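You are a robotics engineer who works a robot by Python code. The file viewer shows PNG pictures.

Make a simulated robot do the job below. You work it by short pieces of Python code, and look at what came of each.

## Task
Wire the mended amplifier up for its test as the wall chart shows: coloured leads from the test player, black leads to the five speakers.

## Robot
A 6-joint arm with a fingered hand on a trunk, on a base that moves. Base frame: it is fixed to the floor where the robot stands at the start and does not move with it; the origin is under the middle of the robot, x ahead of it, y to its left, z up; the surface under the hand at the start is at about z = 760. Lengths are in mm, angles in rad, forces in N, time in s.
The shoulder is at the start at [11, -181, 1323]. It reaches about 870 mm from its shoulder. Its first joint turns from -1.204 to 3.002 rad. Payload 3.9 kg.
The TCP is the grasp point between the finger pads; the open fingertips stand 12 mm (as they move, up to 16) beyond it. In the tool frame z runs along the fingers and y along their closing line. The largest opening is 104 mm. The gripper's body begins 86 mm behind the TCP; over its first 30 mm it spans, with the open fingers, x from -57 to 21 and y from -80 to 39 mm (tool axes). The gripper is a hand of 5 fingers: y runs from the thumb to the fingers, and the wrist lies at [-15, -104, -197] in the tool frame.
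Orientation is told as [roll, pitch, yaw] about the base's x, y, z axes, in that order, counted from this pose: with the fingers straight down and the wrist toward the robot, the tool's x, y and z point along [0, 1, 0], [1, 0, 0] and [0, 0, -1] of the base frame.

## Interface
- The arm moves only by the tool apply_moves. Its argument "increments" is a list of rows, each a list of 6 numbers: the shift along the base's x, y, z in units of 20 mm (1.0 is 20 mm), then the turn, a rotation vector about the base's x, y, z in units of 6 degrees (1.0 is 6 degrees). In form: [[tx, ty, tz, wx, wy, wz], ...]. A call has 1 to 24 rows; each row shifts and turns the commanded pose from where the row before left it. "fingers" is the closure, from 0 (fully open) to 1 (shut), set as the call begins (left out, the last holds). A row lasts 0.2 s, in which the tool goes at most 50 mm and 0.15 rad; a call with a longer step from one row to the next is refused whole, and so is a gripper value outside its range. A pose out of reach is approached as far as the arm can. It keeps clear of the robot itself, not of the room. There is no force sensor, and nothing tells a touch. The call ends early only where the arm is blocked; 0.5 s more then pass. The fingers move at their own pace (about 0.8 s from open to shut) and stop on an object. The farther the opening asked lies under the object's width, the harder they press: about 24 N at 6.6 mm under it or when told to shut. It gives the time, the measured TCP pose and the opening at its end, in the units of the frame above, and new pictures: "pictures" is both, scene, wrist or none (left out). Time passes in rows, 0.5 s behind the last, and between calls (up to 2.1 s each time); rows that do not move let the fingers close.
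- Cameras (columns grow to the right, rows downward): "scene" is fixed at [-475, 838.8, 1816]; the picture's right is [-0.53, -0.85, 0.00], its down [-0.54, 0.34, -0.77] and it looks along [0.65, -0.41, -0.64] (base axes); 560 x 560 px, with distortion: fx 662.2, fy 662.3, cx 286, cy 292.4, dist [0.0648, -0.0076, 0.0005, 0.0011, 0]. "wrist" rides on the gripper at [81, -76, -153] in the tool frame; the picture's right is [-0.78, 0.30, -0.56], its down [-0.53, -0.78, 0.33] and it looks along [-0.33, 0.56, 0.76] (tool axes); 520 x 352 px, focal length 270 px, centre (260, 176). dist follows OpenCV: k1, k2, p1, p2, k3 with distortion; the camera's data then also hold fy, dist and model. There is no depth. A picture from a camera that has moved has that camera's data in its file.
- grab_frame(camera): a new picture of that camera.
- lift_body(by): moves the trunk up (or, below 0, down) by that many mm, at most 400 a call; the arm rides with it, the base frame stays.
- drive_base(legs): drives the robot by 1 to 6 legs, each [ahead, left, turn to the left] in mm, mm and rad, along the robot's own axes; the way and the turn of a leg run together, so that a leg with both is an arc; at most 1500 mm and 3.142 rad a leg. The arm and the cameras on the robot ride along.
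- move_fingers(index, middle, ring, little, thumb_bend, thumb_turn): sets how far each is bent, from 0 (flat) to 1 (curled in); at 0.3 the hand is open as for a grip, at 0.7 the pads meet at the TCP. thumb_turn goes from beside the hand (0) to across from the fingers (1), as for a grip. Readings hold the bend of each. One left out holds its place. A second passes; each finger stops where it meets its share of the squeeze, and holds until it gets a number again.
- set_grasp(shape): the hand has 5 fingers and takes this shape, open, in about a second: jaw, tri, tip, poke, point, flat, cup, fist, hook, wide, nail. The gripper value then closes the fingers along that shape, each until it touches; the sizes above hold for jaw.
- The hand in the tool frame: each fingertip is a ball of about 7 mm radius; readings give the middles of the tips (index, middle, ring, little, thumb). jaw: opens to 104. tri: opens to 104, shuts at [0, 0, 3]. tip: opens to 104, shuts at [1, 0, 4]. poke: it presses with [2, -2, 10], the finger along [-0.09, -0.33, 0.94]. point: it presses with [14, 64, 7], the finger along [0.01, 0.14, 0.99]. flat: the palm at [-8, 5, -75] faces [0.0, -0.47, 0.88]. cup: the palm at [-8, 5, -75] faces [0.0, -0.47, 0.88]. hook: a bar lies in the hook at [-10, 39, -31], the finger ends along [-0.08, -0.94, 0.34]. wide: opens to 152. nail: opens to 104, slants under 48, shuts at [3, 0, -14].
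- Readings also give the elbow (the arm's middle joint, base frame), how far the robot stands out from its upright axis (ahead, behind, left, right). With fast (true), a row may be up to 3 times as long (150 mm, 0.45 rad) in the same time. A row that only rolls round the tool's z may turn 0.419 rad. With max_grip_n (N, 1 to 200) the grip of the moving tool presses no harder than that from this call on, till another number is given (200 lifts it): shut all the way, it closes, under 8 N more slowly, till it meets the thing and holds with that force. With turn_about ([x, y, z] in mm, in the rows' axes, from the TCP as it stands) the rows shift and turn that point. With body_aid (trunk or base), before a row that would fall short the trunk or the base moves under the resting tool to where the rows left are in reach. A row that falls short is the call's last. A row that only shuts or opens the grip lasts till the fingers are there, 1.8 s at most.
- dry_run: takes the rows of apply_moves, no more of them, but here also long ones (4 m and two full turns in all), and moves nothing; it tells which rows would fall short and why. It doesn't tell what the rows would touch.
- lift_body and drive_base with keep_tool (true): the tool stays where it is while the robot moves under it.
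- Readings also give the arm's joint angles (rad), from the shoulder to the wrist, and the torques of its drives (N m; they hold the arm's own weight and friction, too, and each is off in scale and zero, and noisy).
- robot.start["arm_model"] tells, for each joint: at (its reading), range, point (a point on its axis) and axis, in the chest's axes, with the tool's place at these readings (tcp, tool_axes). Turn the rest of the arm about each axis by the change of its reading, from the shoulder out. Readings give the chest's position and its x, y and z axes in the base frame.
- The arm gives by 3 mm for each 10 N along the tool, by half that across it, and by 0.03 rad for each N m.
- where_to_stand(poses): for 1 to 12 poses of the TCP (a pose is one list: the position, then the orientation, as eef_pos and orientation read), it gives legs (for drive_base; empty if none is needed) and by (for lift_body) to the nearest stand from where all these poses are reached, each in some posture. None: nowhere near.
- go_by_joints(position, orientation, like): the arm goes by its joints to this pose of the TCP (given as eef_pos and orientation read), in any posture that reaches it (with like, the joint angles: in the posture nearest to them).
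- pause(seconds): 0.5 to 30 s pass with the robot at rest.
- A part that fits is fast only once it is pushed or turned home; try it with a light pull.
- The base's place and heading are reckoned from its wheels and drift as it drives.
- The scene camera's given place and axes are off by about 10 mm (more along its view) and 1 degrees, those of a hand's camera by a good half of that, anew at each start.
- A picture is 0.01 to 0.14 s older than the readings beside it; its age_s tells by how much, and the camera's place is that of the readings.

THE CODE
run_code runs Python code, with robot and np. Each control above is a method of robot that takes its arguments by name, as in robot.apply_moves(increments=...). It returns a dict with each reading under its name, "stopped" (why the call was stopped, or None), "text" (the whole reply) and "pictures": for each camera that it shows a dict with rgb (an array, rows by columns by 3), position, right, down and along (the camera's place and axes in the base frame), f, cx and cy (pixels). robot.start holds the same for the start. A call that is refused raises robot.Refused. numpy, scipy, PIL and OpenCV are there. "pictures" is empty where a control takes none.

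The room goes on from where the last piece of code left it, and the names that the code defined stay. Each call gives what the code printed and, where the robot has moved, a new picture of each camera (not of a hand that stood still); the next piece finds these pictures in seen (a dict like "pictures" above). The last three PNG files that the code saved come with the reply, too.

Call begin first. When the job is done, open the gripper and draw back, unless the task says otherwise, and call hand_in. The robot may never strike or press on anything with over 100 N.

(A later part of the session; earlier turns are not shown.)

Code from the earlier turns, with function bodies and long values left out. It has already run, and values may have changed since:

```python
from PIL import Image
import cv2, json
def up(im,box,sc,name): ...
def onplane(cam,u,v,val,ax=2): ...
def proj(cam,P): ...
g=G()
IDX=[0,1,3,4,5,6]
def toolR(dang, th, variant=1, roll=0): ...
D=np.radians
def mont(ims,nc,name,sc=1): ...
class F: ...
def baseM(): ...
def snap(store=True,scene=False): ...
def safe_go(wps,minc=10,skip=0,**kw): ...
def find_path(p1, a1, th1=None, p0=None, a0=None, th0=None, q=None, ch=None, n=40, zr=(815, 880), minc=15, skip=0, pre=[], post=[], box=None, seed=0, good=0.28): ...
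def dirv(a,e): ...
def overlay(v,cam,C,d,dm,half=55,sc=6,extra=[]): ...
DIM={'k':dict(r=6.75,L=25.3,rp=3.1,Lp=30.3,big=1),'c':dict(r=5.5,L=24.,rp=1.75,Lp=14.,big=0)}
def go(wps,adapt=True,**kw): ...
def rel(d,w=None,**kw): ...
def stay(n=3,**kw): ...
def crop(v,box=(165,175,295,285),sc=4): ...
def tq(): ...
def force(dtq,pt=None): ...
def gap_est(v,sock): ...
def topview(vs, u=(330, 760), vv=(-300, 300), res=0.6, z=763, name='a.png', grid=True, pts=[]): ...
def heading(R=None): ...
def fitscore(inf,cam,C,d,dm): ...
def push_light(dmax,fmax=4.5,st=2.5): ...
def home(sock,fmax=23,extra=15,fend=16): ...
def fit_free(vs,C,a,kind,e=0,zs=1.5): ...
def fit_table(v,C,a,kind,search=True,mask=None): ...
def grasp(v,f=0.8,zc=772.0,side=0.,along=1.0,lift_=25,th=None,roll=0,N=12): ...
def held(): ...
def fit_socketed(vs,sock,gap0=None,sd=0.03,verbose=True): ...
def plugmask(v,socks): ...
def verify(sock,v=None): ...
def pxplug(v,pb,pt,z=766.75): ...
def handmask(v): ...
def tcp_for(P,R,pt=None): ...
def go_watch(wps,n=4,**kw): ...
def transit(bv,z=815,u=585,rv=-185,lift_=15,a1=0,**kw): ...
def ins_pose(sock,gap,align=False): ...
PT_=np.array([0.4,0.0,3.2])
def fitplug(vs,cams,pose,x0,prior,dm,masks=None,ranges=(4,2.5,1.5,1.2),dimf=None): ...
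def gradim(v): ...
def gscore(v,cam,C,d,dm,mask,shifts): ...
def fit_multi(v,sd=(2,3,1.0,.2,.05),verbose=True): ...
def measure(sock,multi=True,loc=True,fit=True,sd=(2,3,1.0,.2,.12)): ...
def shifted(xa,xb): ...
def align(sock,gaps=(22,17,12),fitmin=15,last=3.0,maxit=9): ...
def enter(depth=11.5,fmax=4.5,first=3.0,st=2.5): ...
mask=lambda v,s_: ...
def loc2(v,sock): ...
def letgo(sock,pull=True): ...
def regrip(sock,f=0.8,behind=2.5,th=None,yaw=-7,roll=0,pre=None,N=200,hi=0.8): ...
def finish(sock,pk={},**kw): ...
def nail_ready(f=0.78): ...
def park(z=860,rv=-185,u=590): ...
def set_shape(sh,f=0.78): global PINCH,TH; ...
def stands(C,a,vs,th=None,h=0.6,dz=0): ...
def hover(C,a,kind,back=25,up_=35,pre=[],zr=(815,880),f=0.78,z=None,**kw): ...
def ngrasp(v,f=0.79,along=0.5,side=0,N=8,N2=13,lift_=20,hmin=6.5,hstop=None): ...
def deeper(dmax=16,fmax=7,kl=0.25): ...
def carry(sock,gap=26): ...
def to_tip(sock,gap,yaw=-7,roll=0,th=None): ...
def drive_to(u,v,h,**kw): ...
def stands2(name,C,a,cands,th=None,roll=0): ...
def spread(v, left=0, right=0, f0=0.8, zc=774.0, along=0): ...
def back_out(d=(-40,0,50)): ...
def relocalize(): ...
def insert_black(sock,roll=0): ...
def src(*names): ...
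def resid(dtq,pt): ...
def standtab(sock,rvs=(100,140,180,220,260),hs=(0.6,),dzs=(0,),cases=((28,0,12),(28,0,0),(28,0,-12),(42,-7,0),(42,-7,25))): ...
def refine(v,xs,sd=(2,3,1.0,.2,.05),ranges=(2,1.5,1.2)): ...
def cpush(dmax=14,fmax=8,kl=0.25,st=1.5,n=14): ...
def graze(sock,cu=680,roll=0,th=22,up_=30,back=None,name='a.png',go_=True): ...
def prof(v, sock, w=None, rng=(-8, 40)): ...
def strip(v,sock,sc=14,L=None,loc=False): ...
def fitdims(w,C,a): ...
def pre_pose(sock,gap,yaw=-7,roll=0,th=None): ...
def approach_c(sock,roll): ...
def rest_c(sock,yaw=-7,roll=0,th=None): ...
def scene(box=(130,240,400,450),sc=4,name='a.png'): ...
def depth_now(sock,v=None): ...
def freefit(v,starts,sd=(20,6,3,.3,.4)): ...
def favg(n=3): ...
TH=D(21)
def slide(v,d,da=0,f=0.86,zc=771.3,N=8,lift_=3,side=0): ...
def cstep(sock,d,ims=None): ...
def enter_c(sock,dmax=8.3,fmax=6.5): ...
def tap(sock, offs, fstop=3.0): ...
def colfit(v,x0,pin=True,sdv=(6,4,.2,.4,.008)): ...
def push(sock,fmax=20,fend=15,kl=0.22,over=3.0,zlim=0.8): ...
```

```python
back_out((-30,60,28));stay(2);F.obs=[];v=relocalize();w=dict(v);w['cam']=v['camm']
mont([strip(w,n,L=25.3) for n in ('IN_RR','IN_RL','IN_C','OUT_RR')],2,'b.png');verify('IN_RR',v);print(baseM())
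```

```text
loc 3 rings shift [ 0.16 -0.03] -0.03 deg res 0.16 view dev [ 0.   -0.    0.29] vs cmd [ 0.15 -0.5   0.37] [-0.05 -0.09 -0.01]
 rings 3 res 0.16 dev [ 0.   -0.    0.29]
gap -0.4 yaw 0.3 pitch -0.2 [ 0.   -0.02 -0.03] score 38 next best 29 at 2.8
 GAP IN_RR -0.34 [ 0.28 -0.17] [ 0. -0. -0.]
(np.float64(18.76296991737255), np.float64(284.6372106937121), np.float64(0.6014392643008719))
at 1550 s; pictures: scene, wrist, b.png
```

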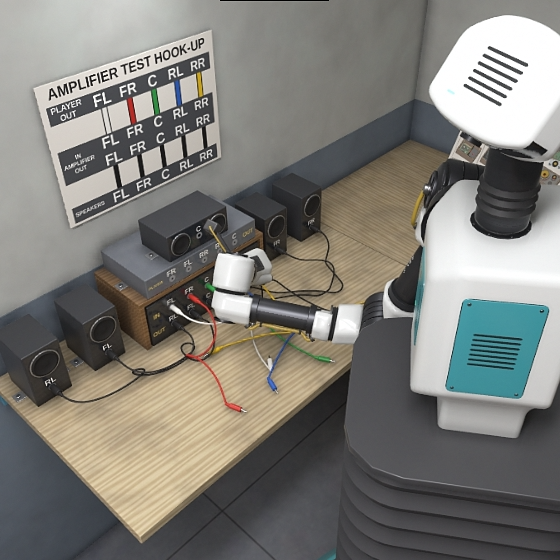

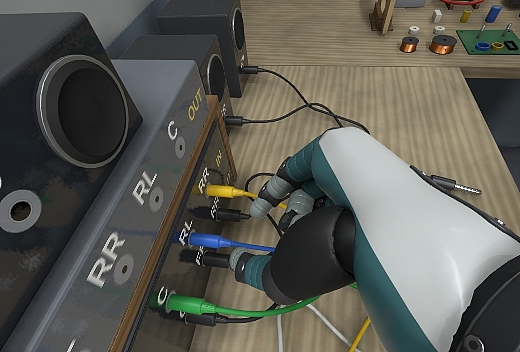

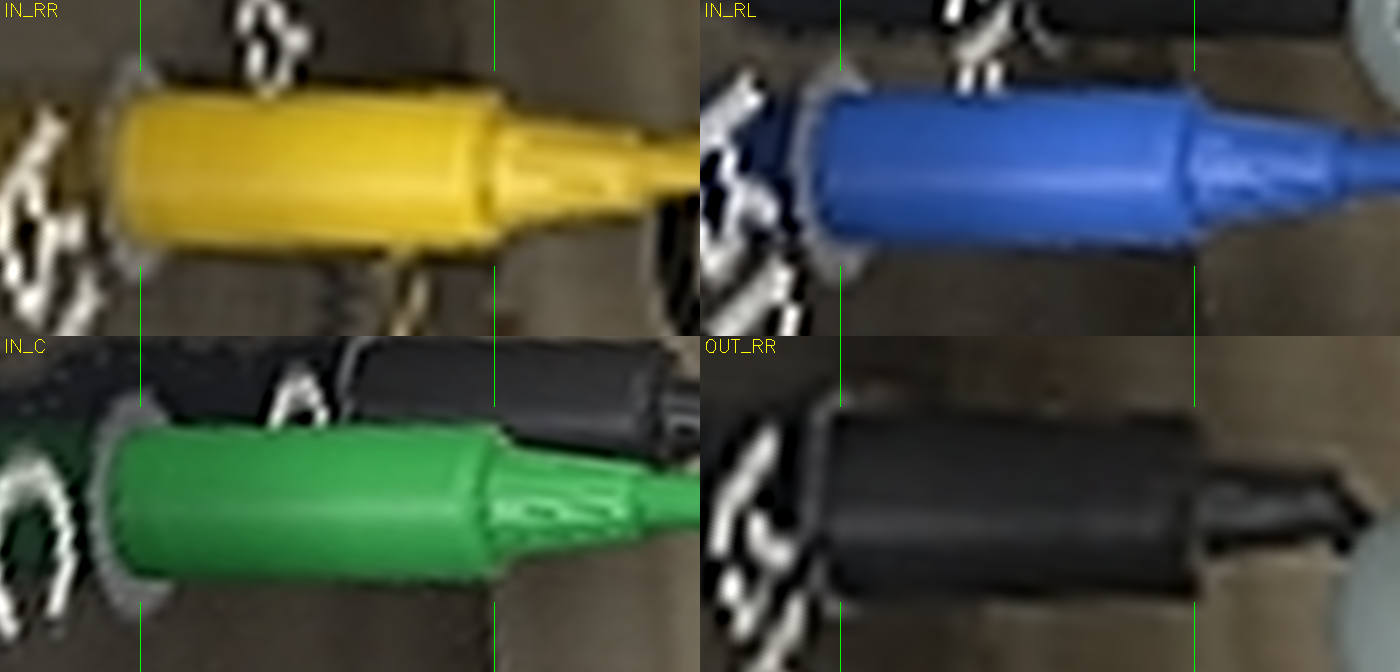

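```python
back_out((-35,0,25))
drive_to(15,420,0.6);F.obs=[];v0=relocalize()
set_shape('nail')
v=hover((535,305),D(68),'c',up_=70,back=25,zr=(880,910))
topview([v0,v],u=(330,720),vv=(50,480),res=0.45,name='b.png');
```

```text
base [ 12.19 418.47   0.6 ] tcp [593.18 289.99 912.03]
loc 6 rings shift [-0.57 -2.25] 0.04 deg res 0.14 view dev [-0.   -0.   -0.05] vs cmd [ 0.35  0.22 -0.92] [ 0.09 -0.   -0.01]
path q 0.26 (64.8, 2, 19) [array([558., 181., 887.]), array([528., 286., 846.]), array([528., 286., 821.])]
table fit [539.56 303.68] 87.3 deg score 7.8
at 1561 s; pictures: scene, wrist, a.png, b.png
```

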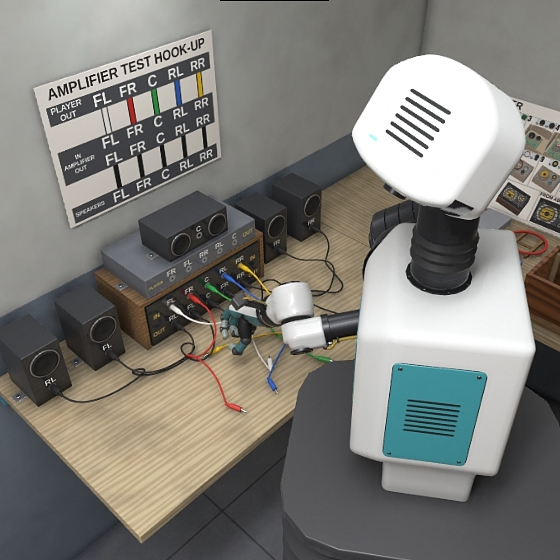

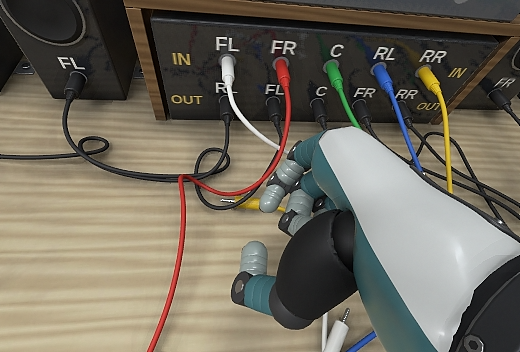

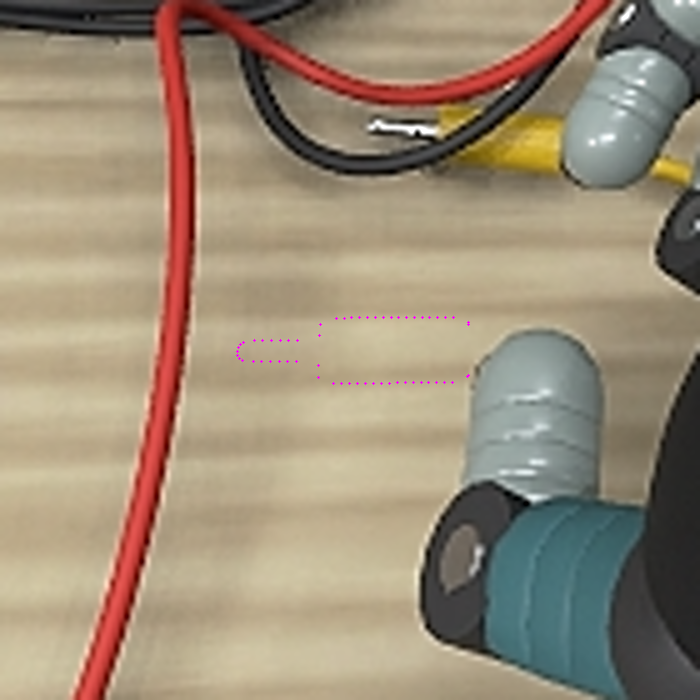

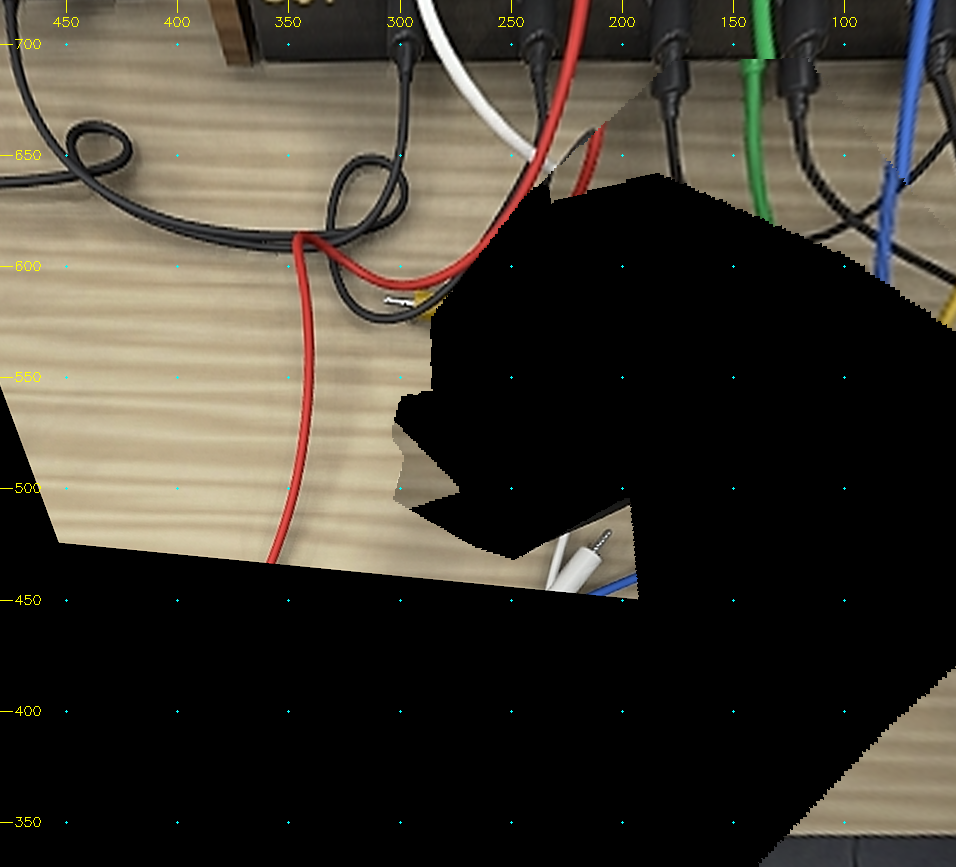

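```python
vA=v
safe_go([(np.array([535,235,850.]),toolR(D(70),TH))],skip=2,hold=2);vB=snap()
wps=find_path([520,250,860],D(15),zr=(850,890));go(wps,hold=2);vC=snap()
mont([up(vB['rgb'][100:330,60:360],3) if False else crop(vB,(60,100,360,330),3),crop(vC,(60,100,360,330),3)],2,'b.png')
```

```text
path q 0.30 (70.9, 2, 20) [array([528., 243., 855.]), array([520., 250., 860.])]
at 1565 s; pictures: scene, wrist, b.png
```

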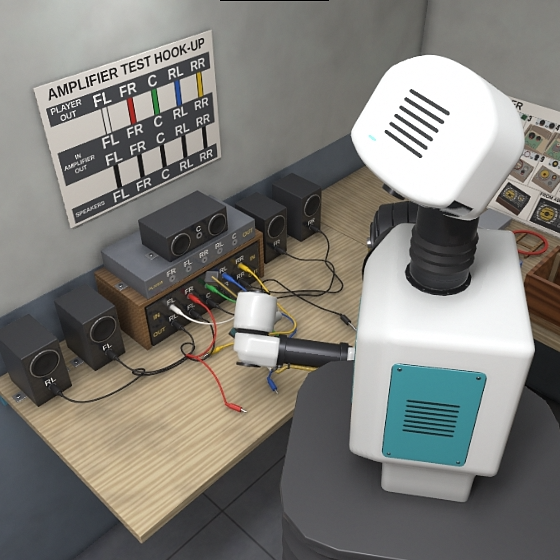

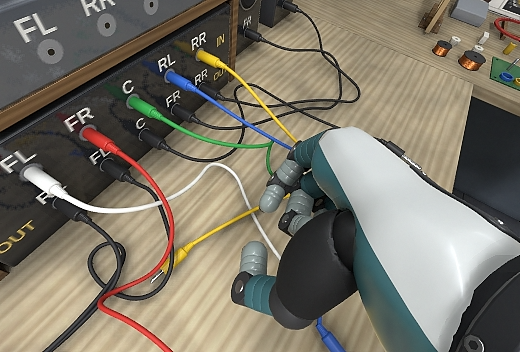

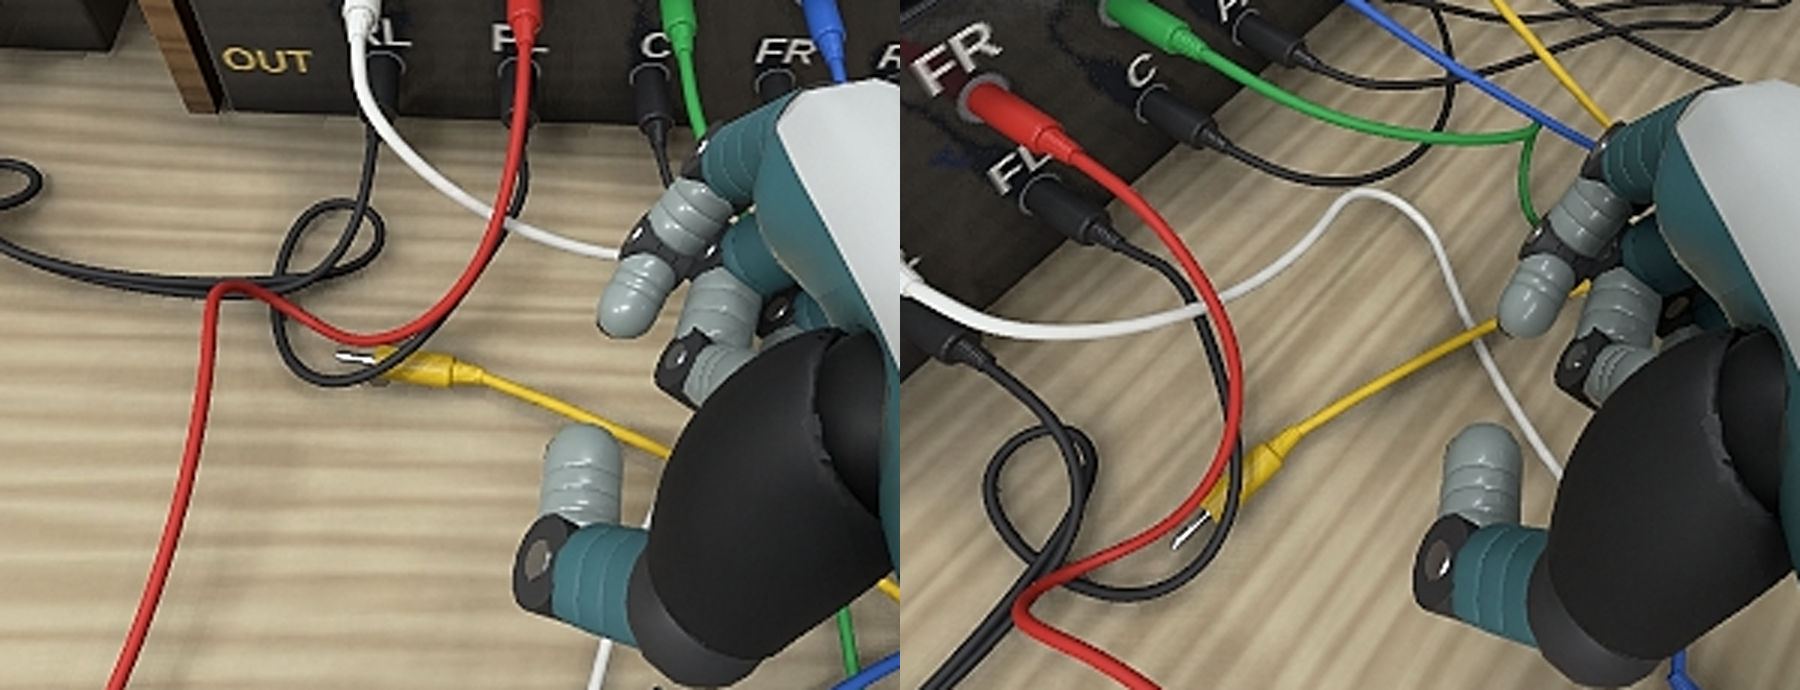

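```python
def polytri(va,pa,vb,pb,zs=np.arange(760,880,0.25)):
    pb=np.array(pb,float);Q=np.concatenate([np.linspace(pb[i],pb[i+1],40) for i in range(len(pb)-1)]);out=[]
    for p in pa:
        P=np.array([onplane(va['cam'],p[0],p[1],z) for z in zs]);uv=proj(vb['cam'],P)
        d=np.linalg.norm(uv[:,None]-Q[None],axis=2).min(1);k=d.argmin();out.append(P[k]);print(P[k].round(1),'%.1f'%d[k])
    return np.array(out)
B_=lambda L:[(60+x/3-.33,100+y/3-.33) for x,y in L];C_=lambda L:[(60+(x-900)/3-.33,100+y/3-.33) for x,y in L]
print('yellow');Y=polytri(vB,B_([(487,380),(540,402),(590,422),(660,452)]),vC,C_([(1260,465),(1298,430),(1400,373),(1498,322),(1585,287)]))
print('red');polytri(vB,B_([(520,90),(510,190),(480,260),(430,318),(370,340)]),vC,C_([(1075,157),(1150,215),(1210,295),(1235,390),(1220,475),(1170,525),(1080,568)]))
print('black');polytri(vB,B_([(522,190),(440,325),(400,360),(335,382)]),vC,C_([(1120,243),(1180,280),(1215,350),(1235,450),(1225,540),(1180,585),(1120,597)]))
print('white');polytri(vB,B_([(420,170),(480,212),(550,243),(610,256)]),vC,C_([(930,295),(1000,328),(1100,330),(1200,308),(1290,262),(1345,200)]))
print('white2');polytri(vB,B_([(650,520),(603,660)]),vC,C_([(1400,200),(1440,255),(1470,325),(1510,400),(1558,470),(1620,550)]));
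```

```text
yellow
[576.2 257.3 762. ] 0.0
[567.9 239.3 762.2] 0.0
[555.8 224.3 775.5] 0.0
[516.9 221.7 864.2] 0.0
red
[637.4 248.8 840.5] 0.3
[612.3 251.3 823. ] 0.4
[596.9 260.1 807. ] 0.3
[584.5 275.4 791.8] 0.2
[582.  294.7 781.2] 0.0
black
[633.7 246.4 794. ] 0.1
[587.8 273.  780.5] 0.3
[577.9 285.5 774.8] 0.0
[568.2 304.1 780. ] 0.1
white
[606.5 276.9 839.5] 0.0
[601.  260.1 827.2] 0.3
[619.3 236.1 782.2] 0.0
[603.3 218.  800. ] 0.0
white2
[527.1 205.8 766.5] 0.2
[489.2 222.6 763.2] 0.0
at 1565 s; pictures: none, as the robot has not moved
```

```python
set_shape('tip',0.85)
Pc=np.array([567,236,767.5]);R=toolR(D(66),D(25),1,D(-8));p=Pc-R@PT_
wps=find_path(p+[-10,0,60],D(66),D(25),zr=(840,880),post=[(p+[-3,0,26],R)]);go(wps,hold=2);v=snap()
im=v['rgb'].copy()
for P,c in ((np.r_[Pc[:2],762.5],(255,0,255)),): cv2.circle(im,tuple(np.round(proj(v['cam'],P)[0]).astype(int)),1,c,-1)
Image.fromarray(im[130:310,160:360]).resize((1000,900),Image.BICUBIC).save('a.png')
```

```text
path q 0.39 (22.1, 1, 5) [array([538., 242., 845.]), array([556., 235., 830.]), array([563., 235., 796.])]
at 1571 s; pictures: scene, wrist, a.png
```

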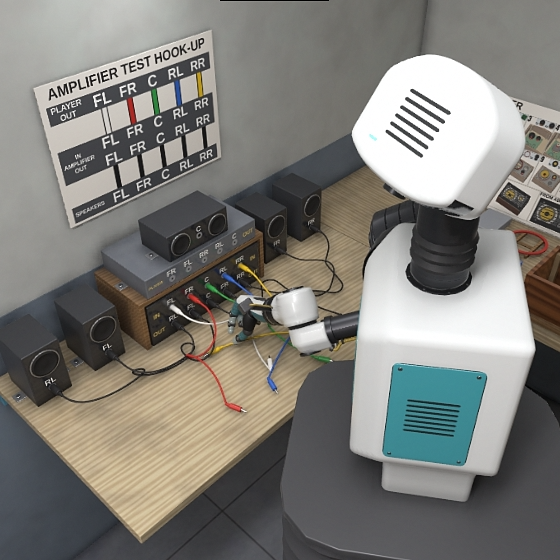

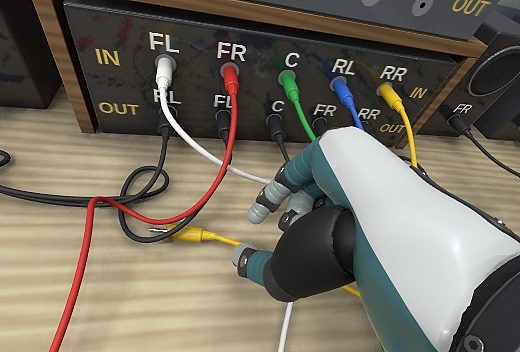

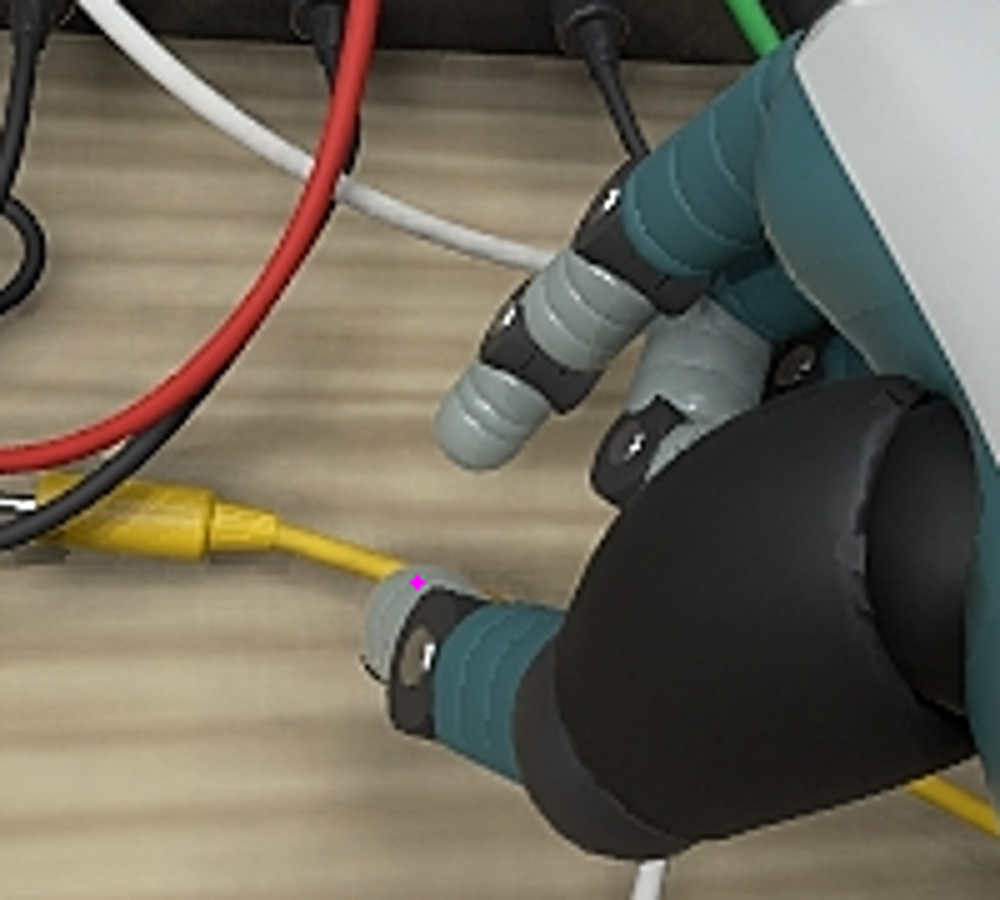

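```python
e=p-v['p'];rel([e[0],e[1],e[2]+9],step=6,fingers=0.9,hold=1);T=tq()
for i in range(8):
    rel([0,0,-1.3],tol=7);f=force(tq()-T,PT_);print('%.1f/%.1f'%((g.cp+g.cR@PT_)[2],f[2]),end=' ')
    if f[2]>2.2: break
v1=snap();stay(6,fingers=1,max_grip_n=12);v2=snap();print(g.r['opening'],g.tips[[0,4]].ravel(),force(tq()-T,PT_))
rel([-30,0,0.5],step=5,tol=7);v3=snap();print(g.r['opening'],g.tips[[0,4]].ravel(),force(tq()-T,PT_))
mont([crop(w,(130,150,330,310),3) for w in (v1,v2,v3)],3,'b.png')
```

```text
776.5/0.7 775.2/-0.6 773.9/-0.1 772.6/-0.4 771.3/3.9 0.1 [ 2.4 -0.5  2.6 -3.  -3.2  3.6] [0.88 1.69 2.06]
0.1 [ 3.7 -2.1  2.  -5.9 -0.5  1.5] [ 3.55  0.59 -1.67]
at 1578 s; pictures: scene, wrist, b.png
```

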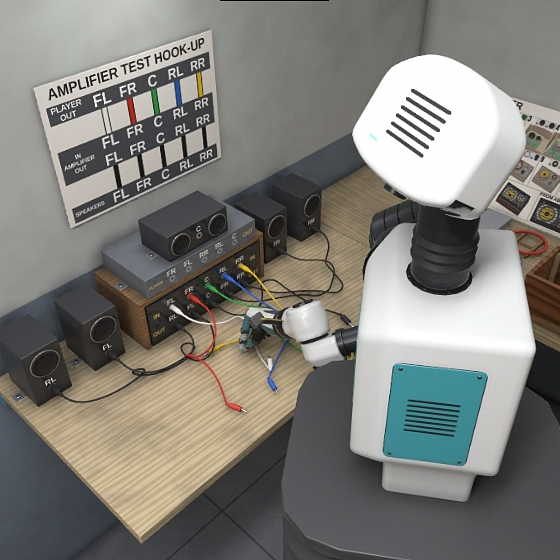

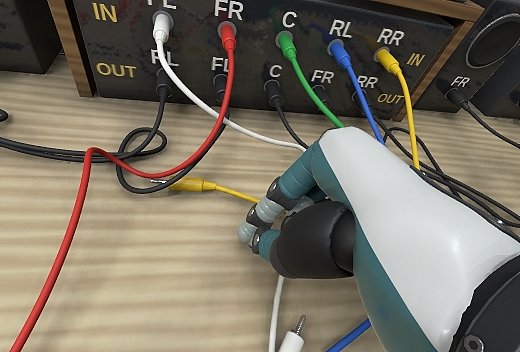

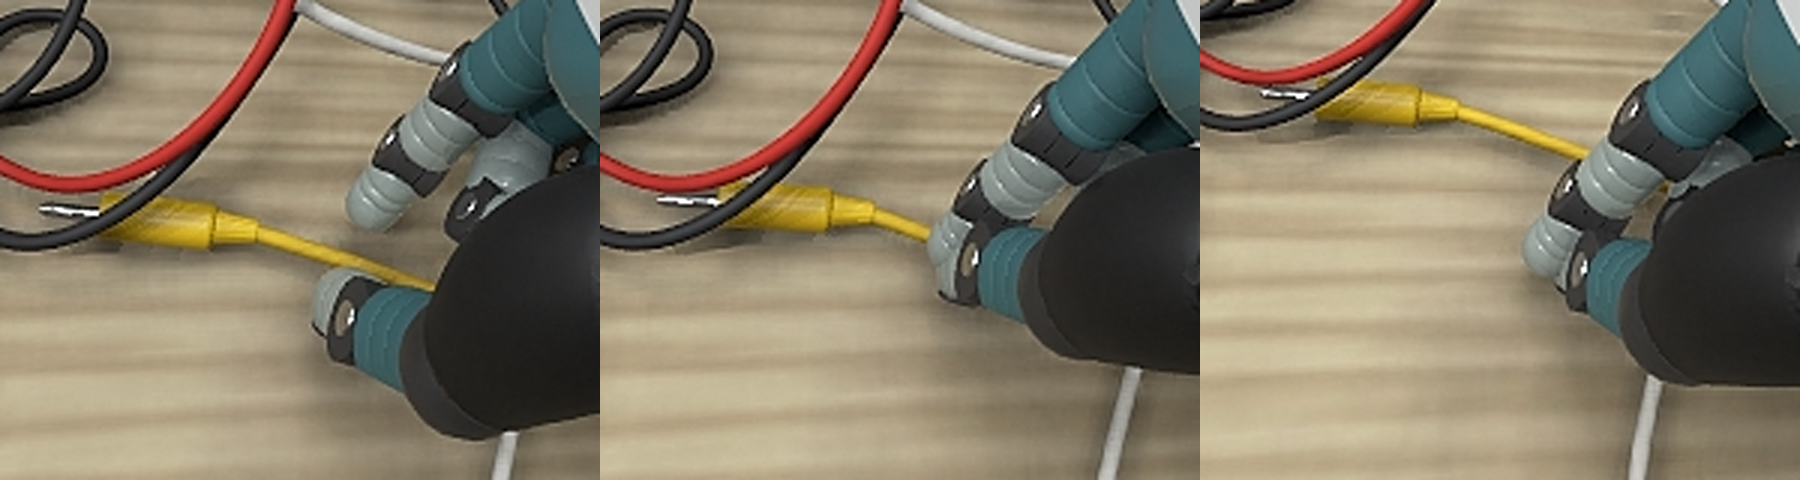

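```python
rel([0,0,12],step=5,tol=7);stay(3,fingers=0.85);R=toolR(D(68),D(25))
safe_go([(np.array([568,250,800.]),R)],hold=2,minc=3);v=snap()
A=onplane(vB['cam'],60+455/3-.3,100+372/3-.3,765.5);B=onplane(vB['cam'],60+337/3-.3,100+356/3-.3,765.5);print(A,B,np.linalg.norm(A-B))
a=np.arctan2(*(B-A)[1::-1]);C,a=fit_table(v,A+dirv(a,0)*12.6,a,'c');Cy,ay=C,a
Image.fromarray(overlay(v,v['cam'],C,dirv(a,0),DIM['c'],70,6)).save('a.png')
```

```text
[577.61 268.07 765.5 ] [583.61 307.37 765.5 ] 39.7538317824284
table fit [583.88 278.66] 84.6 deg score 26.5
at 1582 s; pictures: scene, wrist, a.png
```

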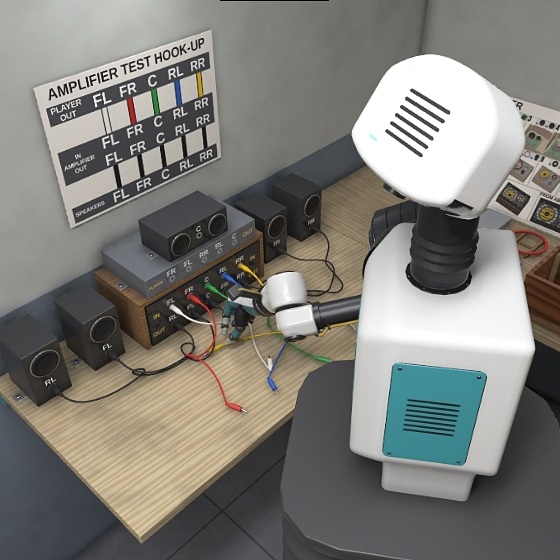

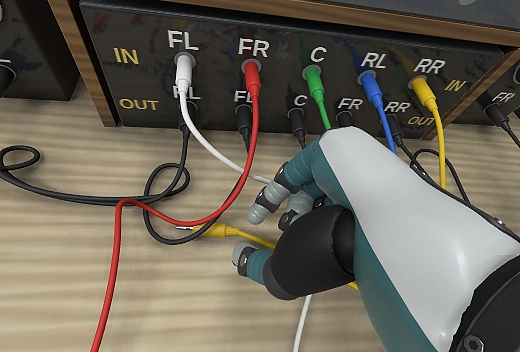

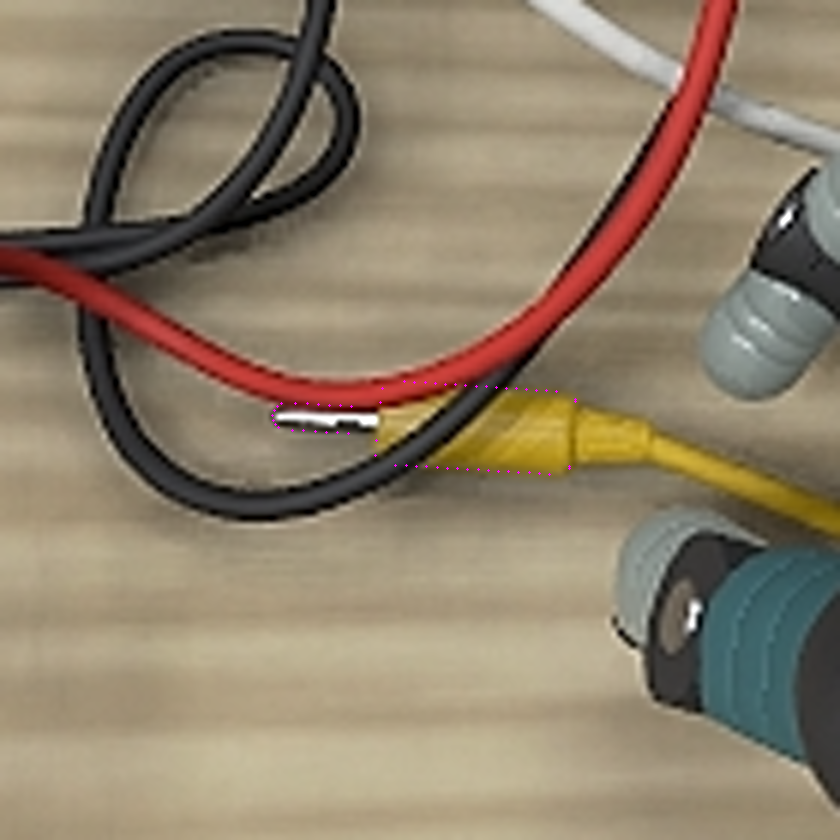

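```python
R=toolR(D(72),D(25),1,D(3));Pr=Cy-dirv(ay,0)*19-[0.4,0,0];Pr[2]=768.5;p=Pr-R@PT_;print(Pr)
safe_go([(p+[-9,-22,22],R),(p+[-8,-20,4],R)],step=8,minc=-6,skip=2,hold=1);v0_=snap()
e=p-v0_['p'];rel([e[0],e[1],-1],step=5,hold=1,tol=6);T=tq();v1=snap()
for i in range(5):
    rel([0,0,-1.0],tol=7);f=force(tq()-T,PT_);print('%.1f/%.1f'%((g.cp+g.cR@PT_)[2],f[2]),end=' ')
    if f[2]>2.2: break
stay(6,fingers=1,max_grip_n=10);v2=snap();print(g.r['opening'],g.tips[[0,4]].ravel(),force(tq()-T,PT_))
rel([-10,-14,1.0],step=4,tol=7);v3=snap();print(g.r['opening'],g.tips[[0,4]].ravel(),force(tq()-T,PT_))
mont([crop(w,(150,160,320,300),4) for w in (v0_,v1,v2,v3)],2,'b.png')
```

```text
[581.69 259.74 768.5 ]
770.4/3.9 0.0 [ 1.6  1.5  3.1 -1.  -4.8  3.8] [-0.62  0.15  3.39]
0.0 [ 3.7  0.5  3.3 -0.7 -5.8  5.3] [0.7  0.8  1.49]
at 1589 s; pictures: scene, wrist, b.png
```

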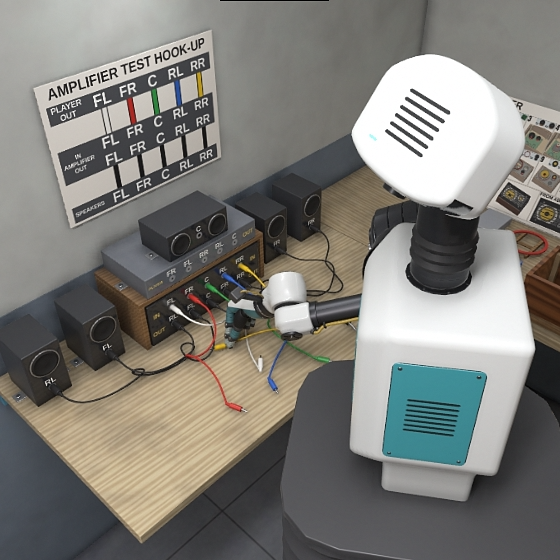

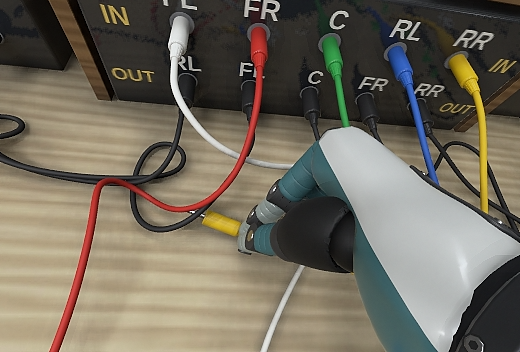

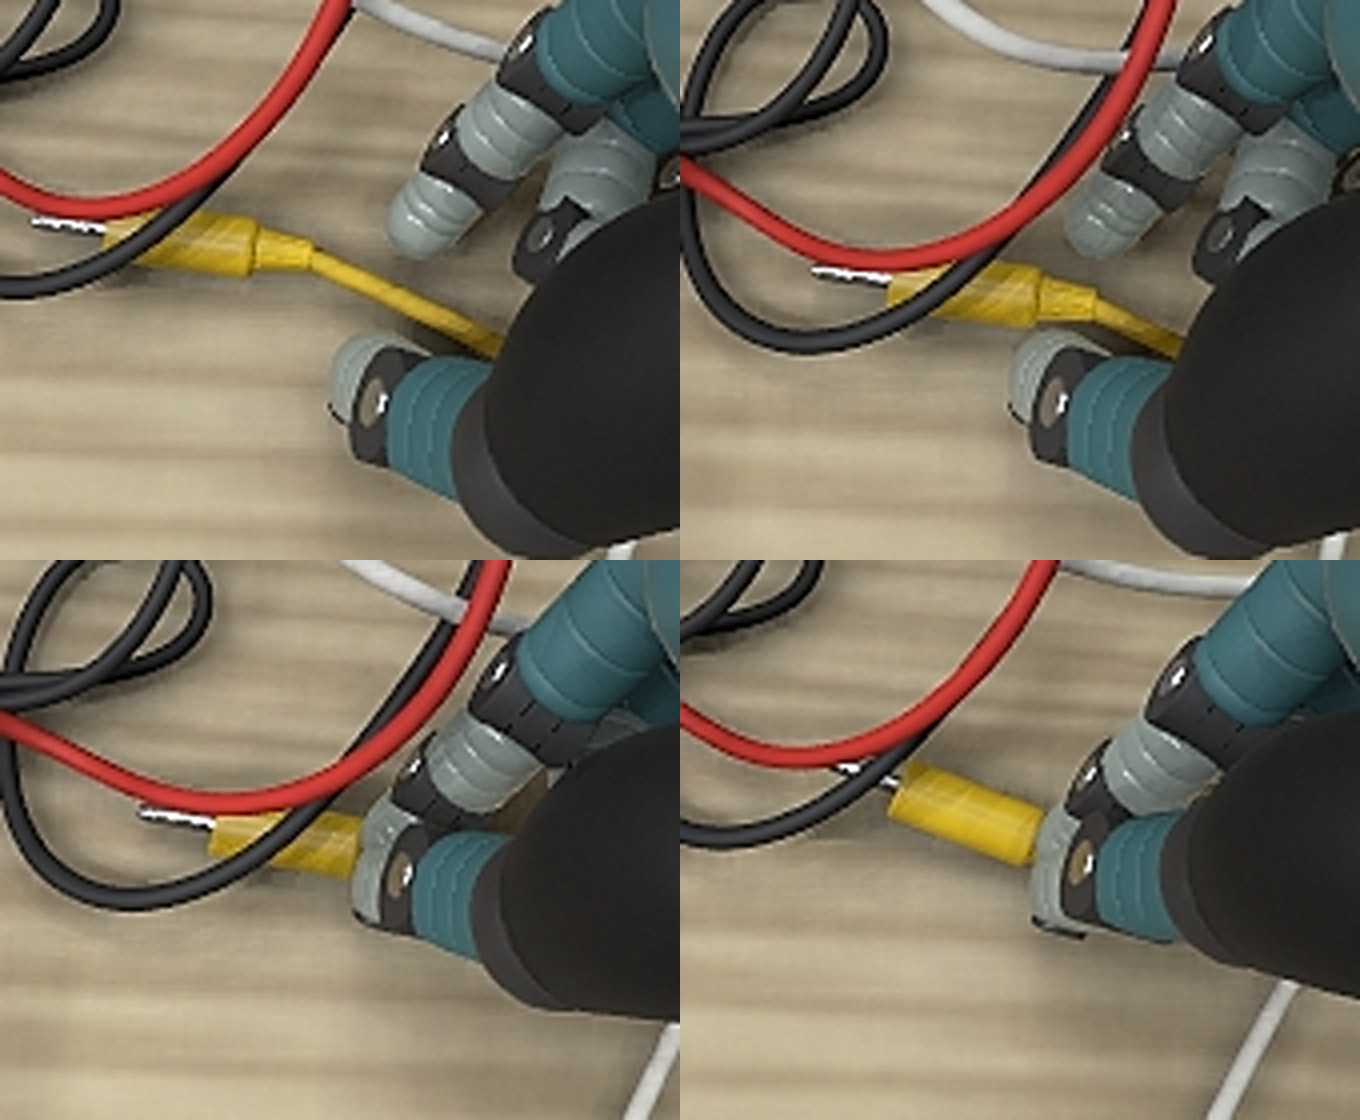

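```python
ims=[]
for d in ((-14,-3,0),(-16,8,0),(-14,12,0),(-8,12,0)):
    rel(d,step=4,tol=7);w=snap();print(g.p,g.tips[[0,4]].ravel(),force(tq()-T,PT_));ims.append(crop(w,(130,150,330,310),3))
mont(ims,2,'b.png')
```

```text
[558.33 239.72 773.03] [ 2.9  1.   3.4 -1.  -5.9  3.6] [2.13 0.8  0.65]
[540.82 247.87 775.23] [ 2.9  1.   3.4 -1.3 -5.4  3.8] [3.36 0.37 0.92]
[528.38 258.44 773.83] [ 2.9  1.   3.4 -1.3 -5.4  3.8] [ 4.77  0.33 -0.49]
[519.06 271.88 775.03] [ 2.9  1.   3.4 -1.3 -5.4  3.8] [ 5.37  0.26 -1.1 ]
at 1595 s; pictures: scene, wrist, b.png
```

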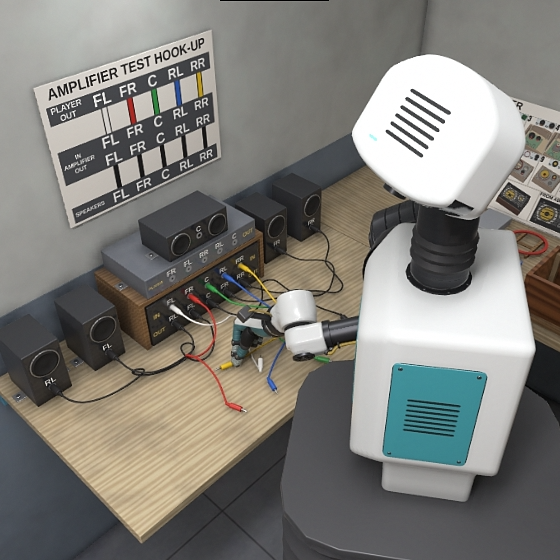

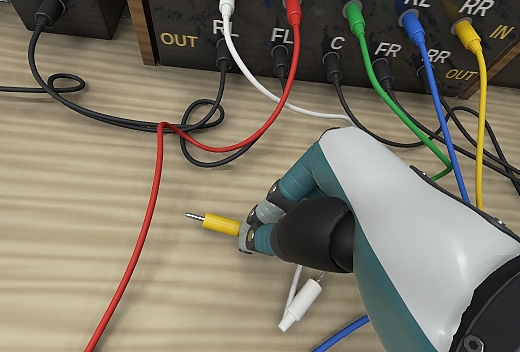

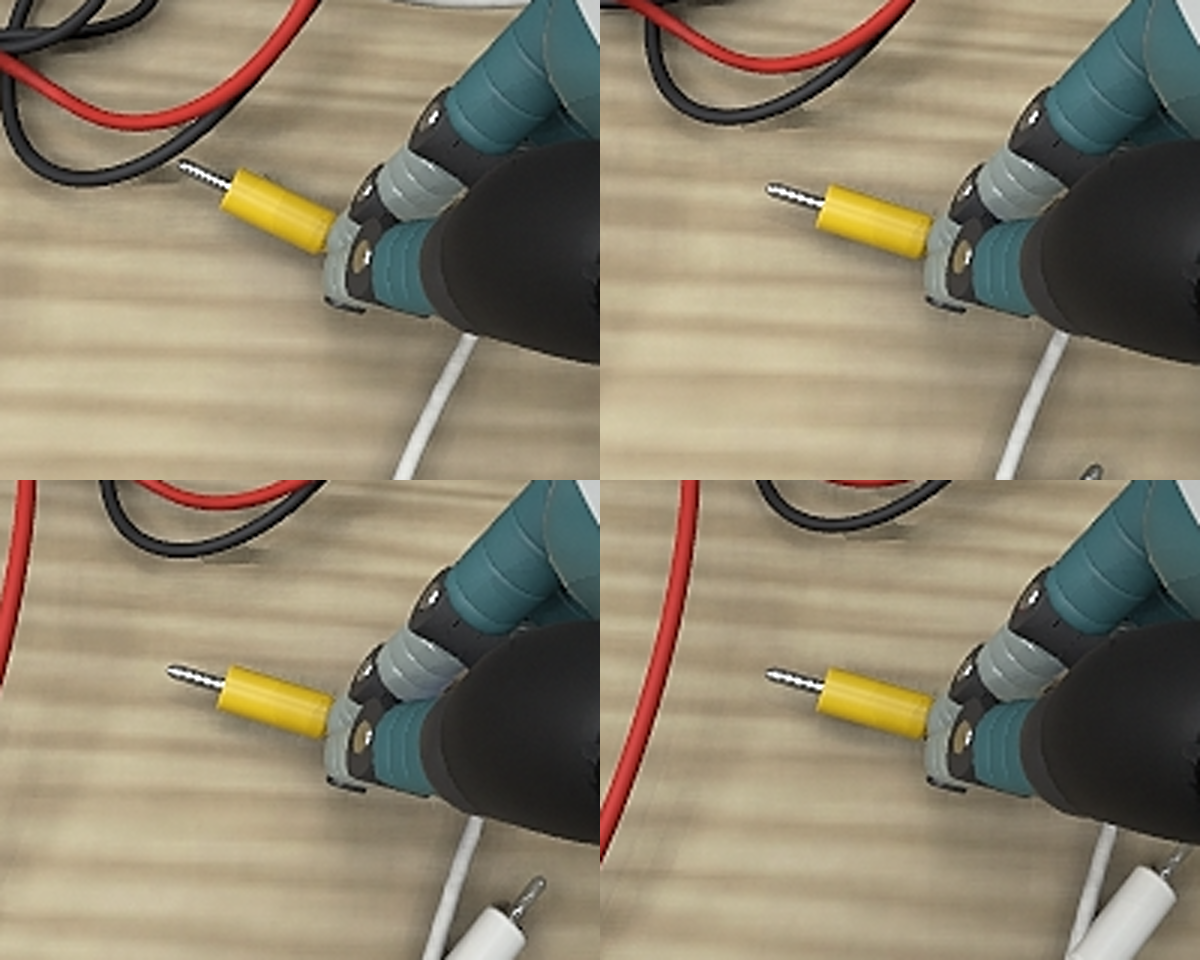

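```python
rel((-11,3,0),step=4,tol=7);stay(4,fingers=0.82);rel([0,0,8],step=4,tol=7);v=snap()
C,a=fit_table(v,np.r_[(v['p']+v['R']@PT_+dirv(D(76),0)*19.5)[:2],765.5],D(76),'c')
rel([-5,-5,55],step=12);set_shape('nail');v=hover(C,a,'c',back=28)
```

```text
table fit [511.34 293.45] 88.3 deg score 14.5
path q 0.41 (33.3, 6, 5) [array([508., 270., 824.]), array([511., 270., 811.]), array([511., 270., 786.])]
table fit [514.94 297.22] 87.2 deg score 6.0
at 1606 s; pictures: scene, wrist, a.png
```

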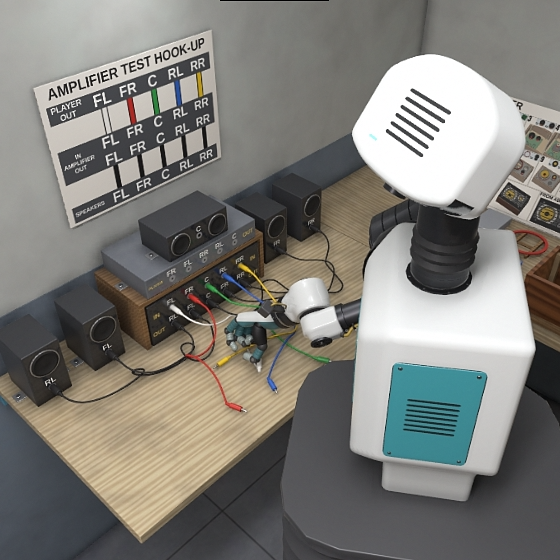

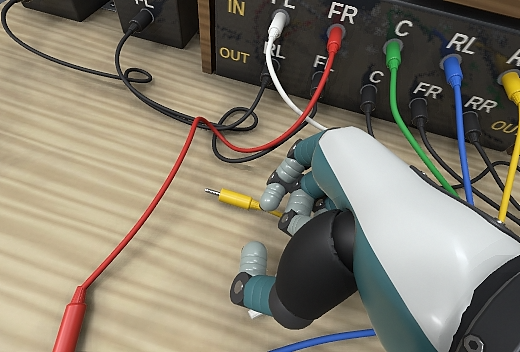

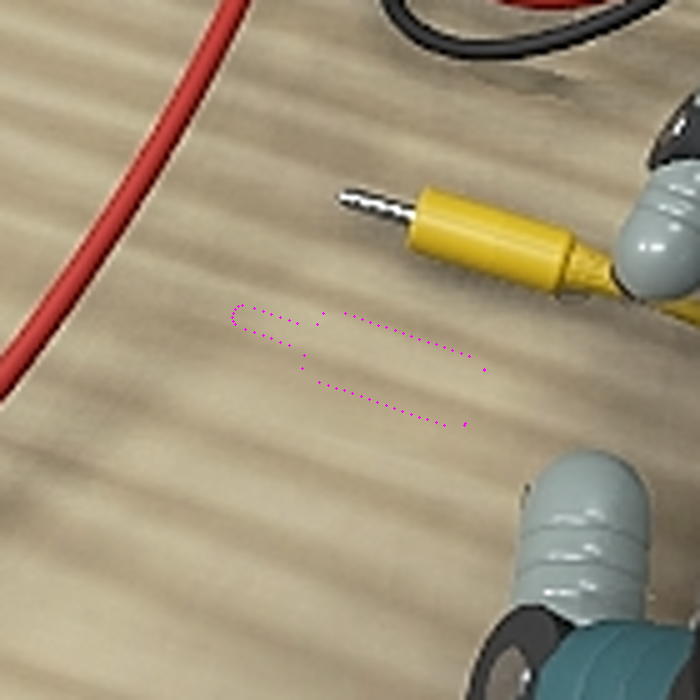

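```python
C,a=pxplug(v,(235.5,199),(205,190),765.5);C,a=fit_table(v,C,a,'c');va=v
v=hover(C,a,'c',back=12,up_=30);fit_free([va,v],*g.tgt);
```

```text
[540.83 289.31 765.5 ] 89.71015142310503
table fit [540.65 289.47] 89.6 deg score 26.9
path q 0.47 (28.3, 6, 5) [array([526., 276., 815.]), array([541., 282., 806.]), array([541., 282., 781.])]
table fit [546.5  290.75] 88.6 deg score 28.5
free fit [548.33 291.19 761.95] [88.33 -3.75] score 57
at 1610 s; pictures: scene, wrist, a.png
```

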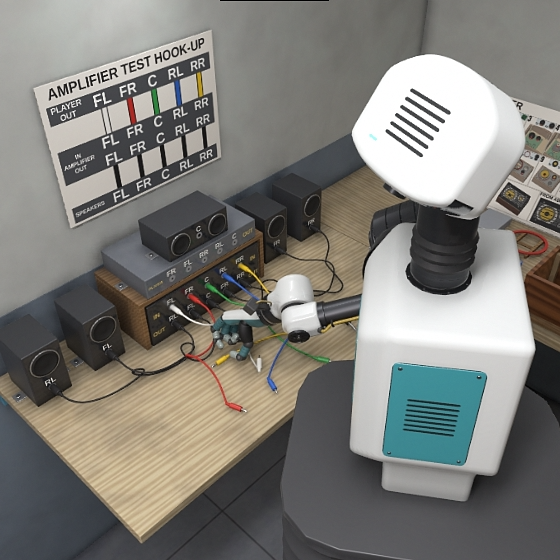

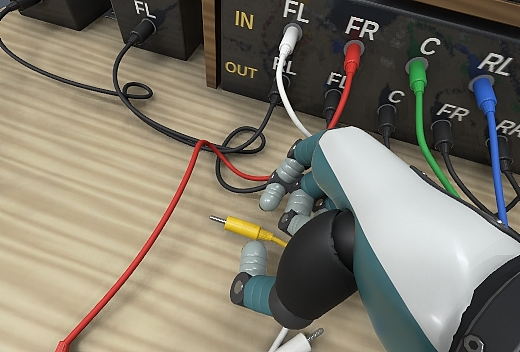

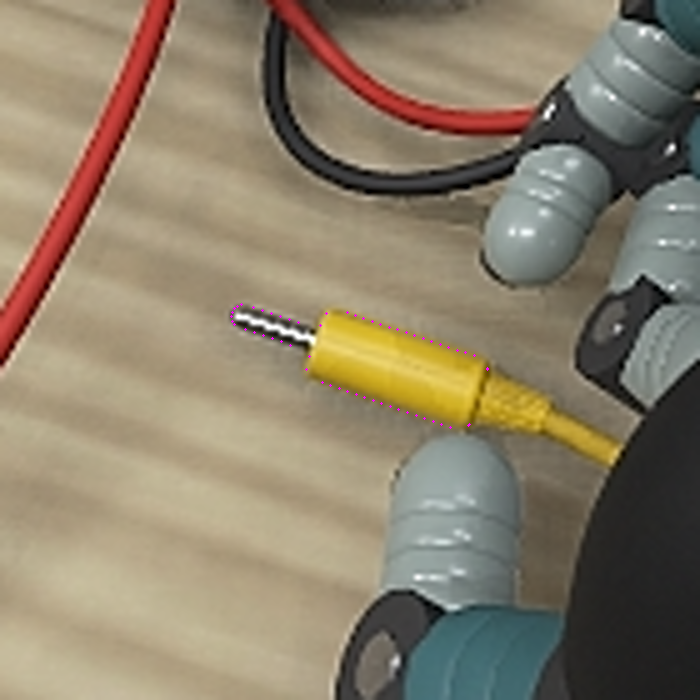

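```python
for i in range(2):
    stay(8);v=snap();C,a=fit_table(v,*g.tgt);g.tgt=(C,a,'c')
Image.fromarray(overlay(v,v['cam'],C,dirv(a,0),DIM['c'],70,5)).save('a.png')
```

```text
table fit [547.72 290.87] 89.1 deg score 39.0
table fit [548.58 290.82] 89.2 deg score 38.6
at 1614 s; pictures: scene, wrist, a.png
```

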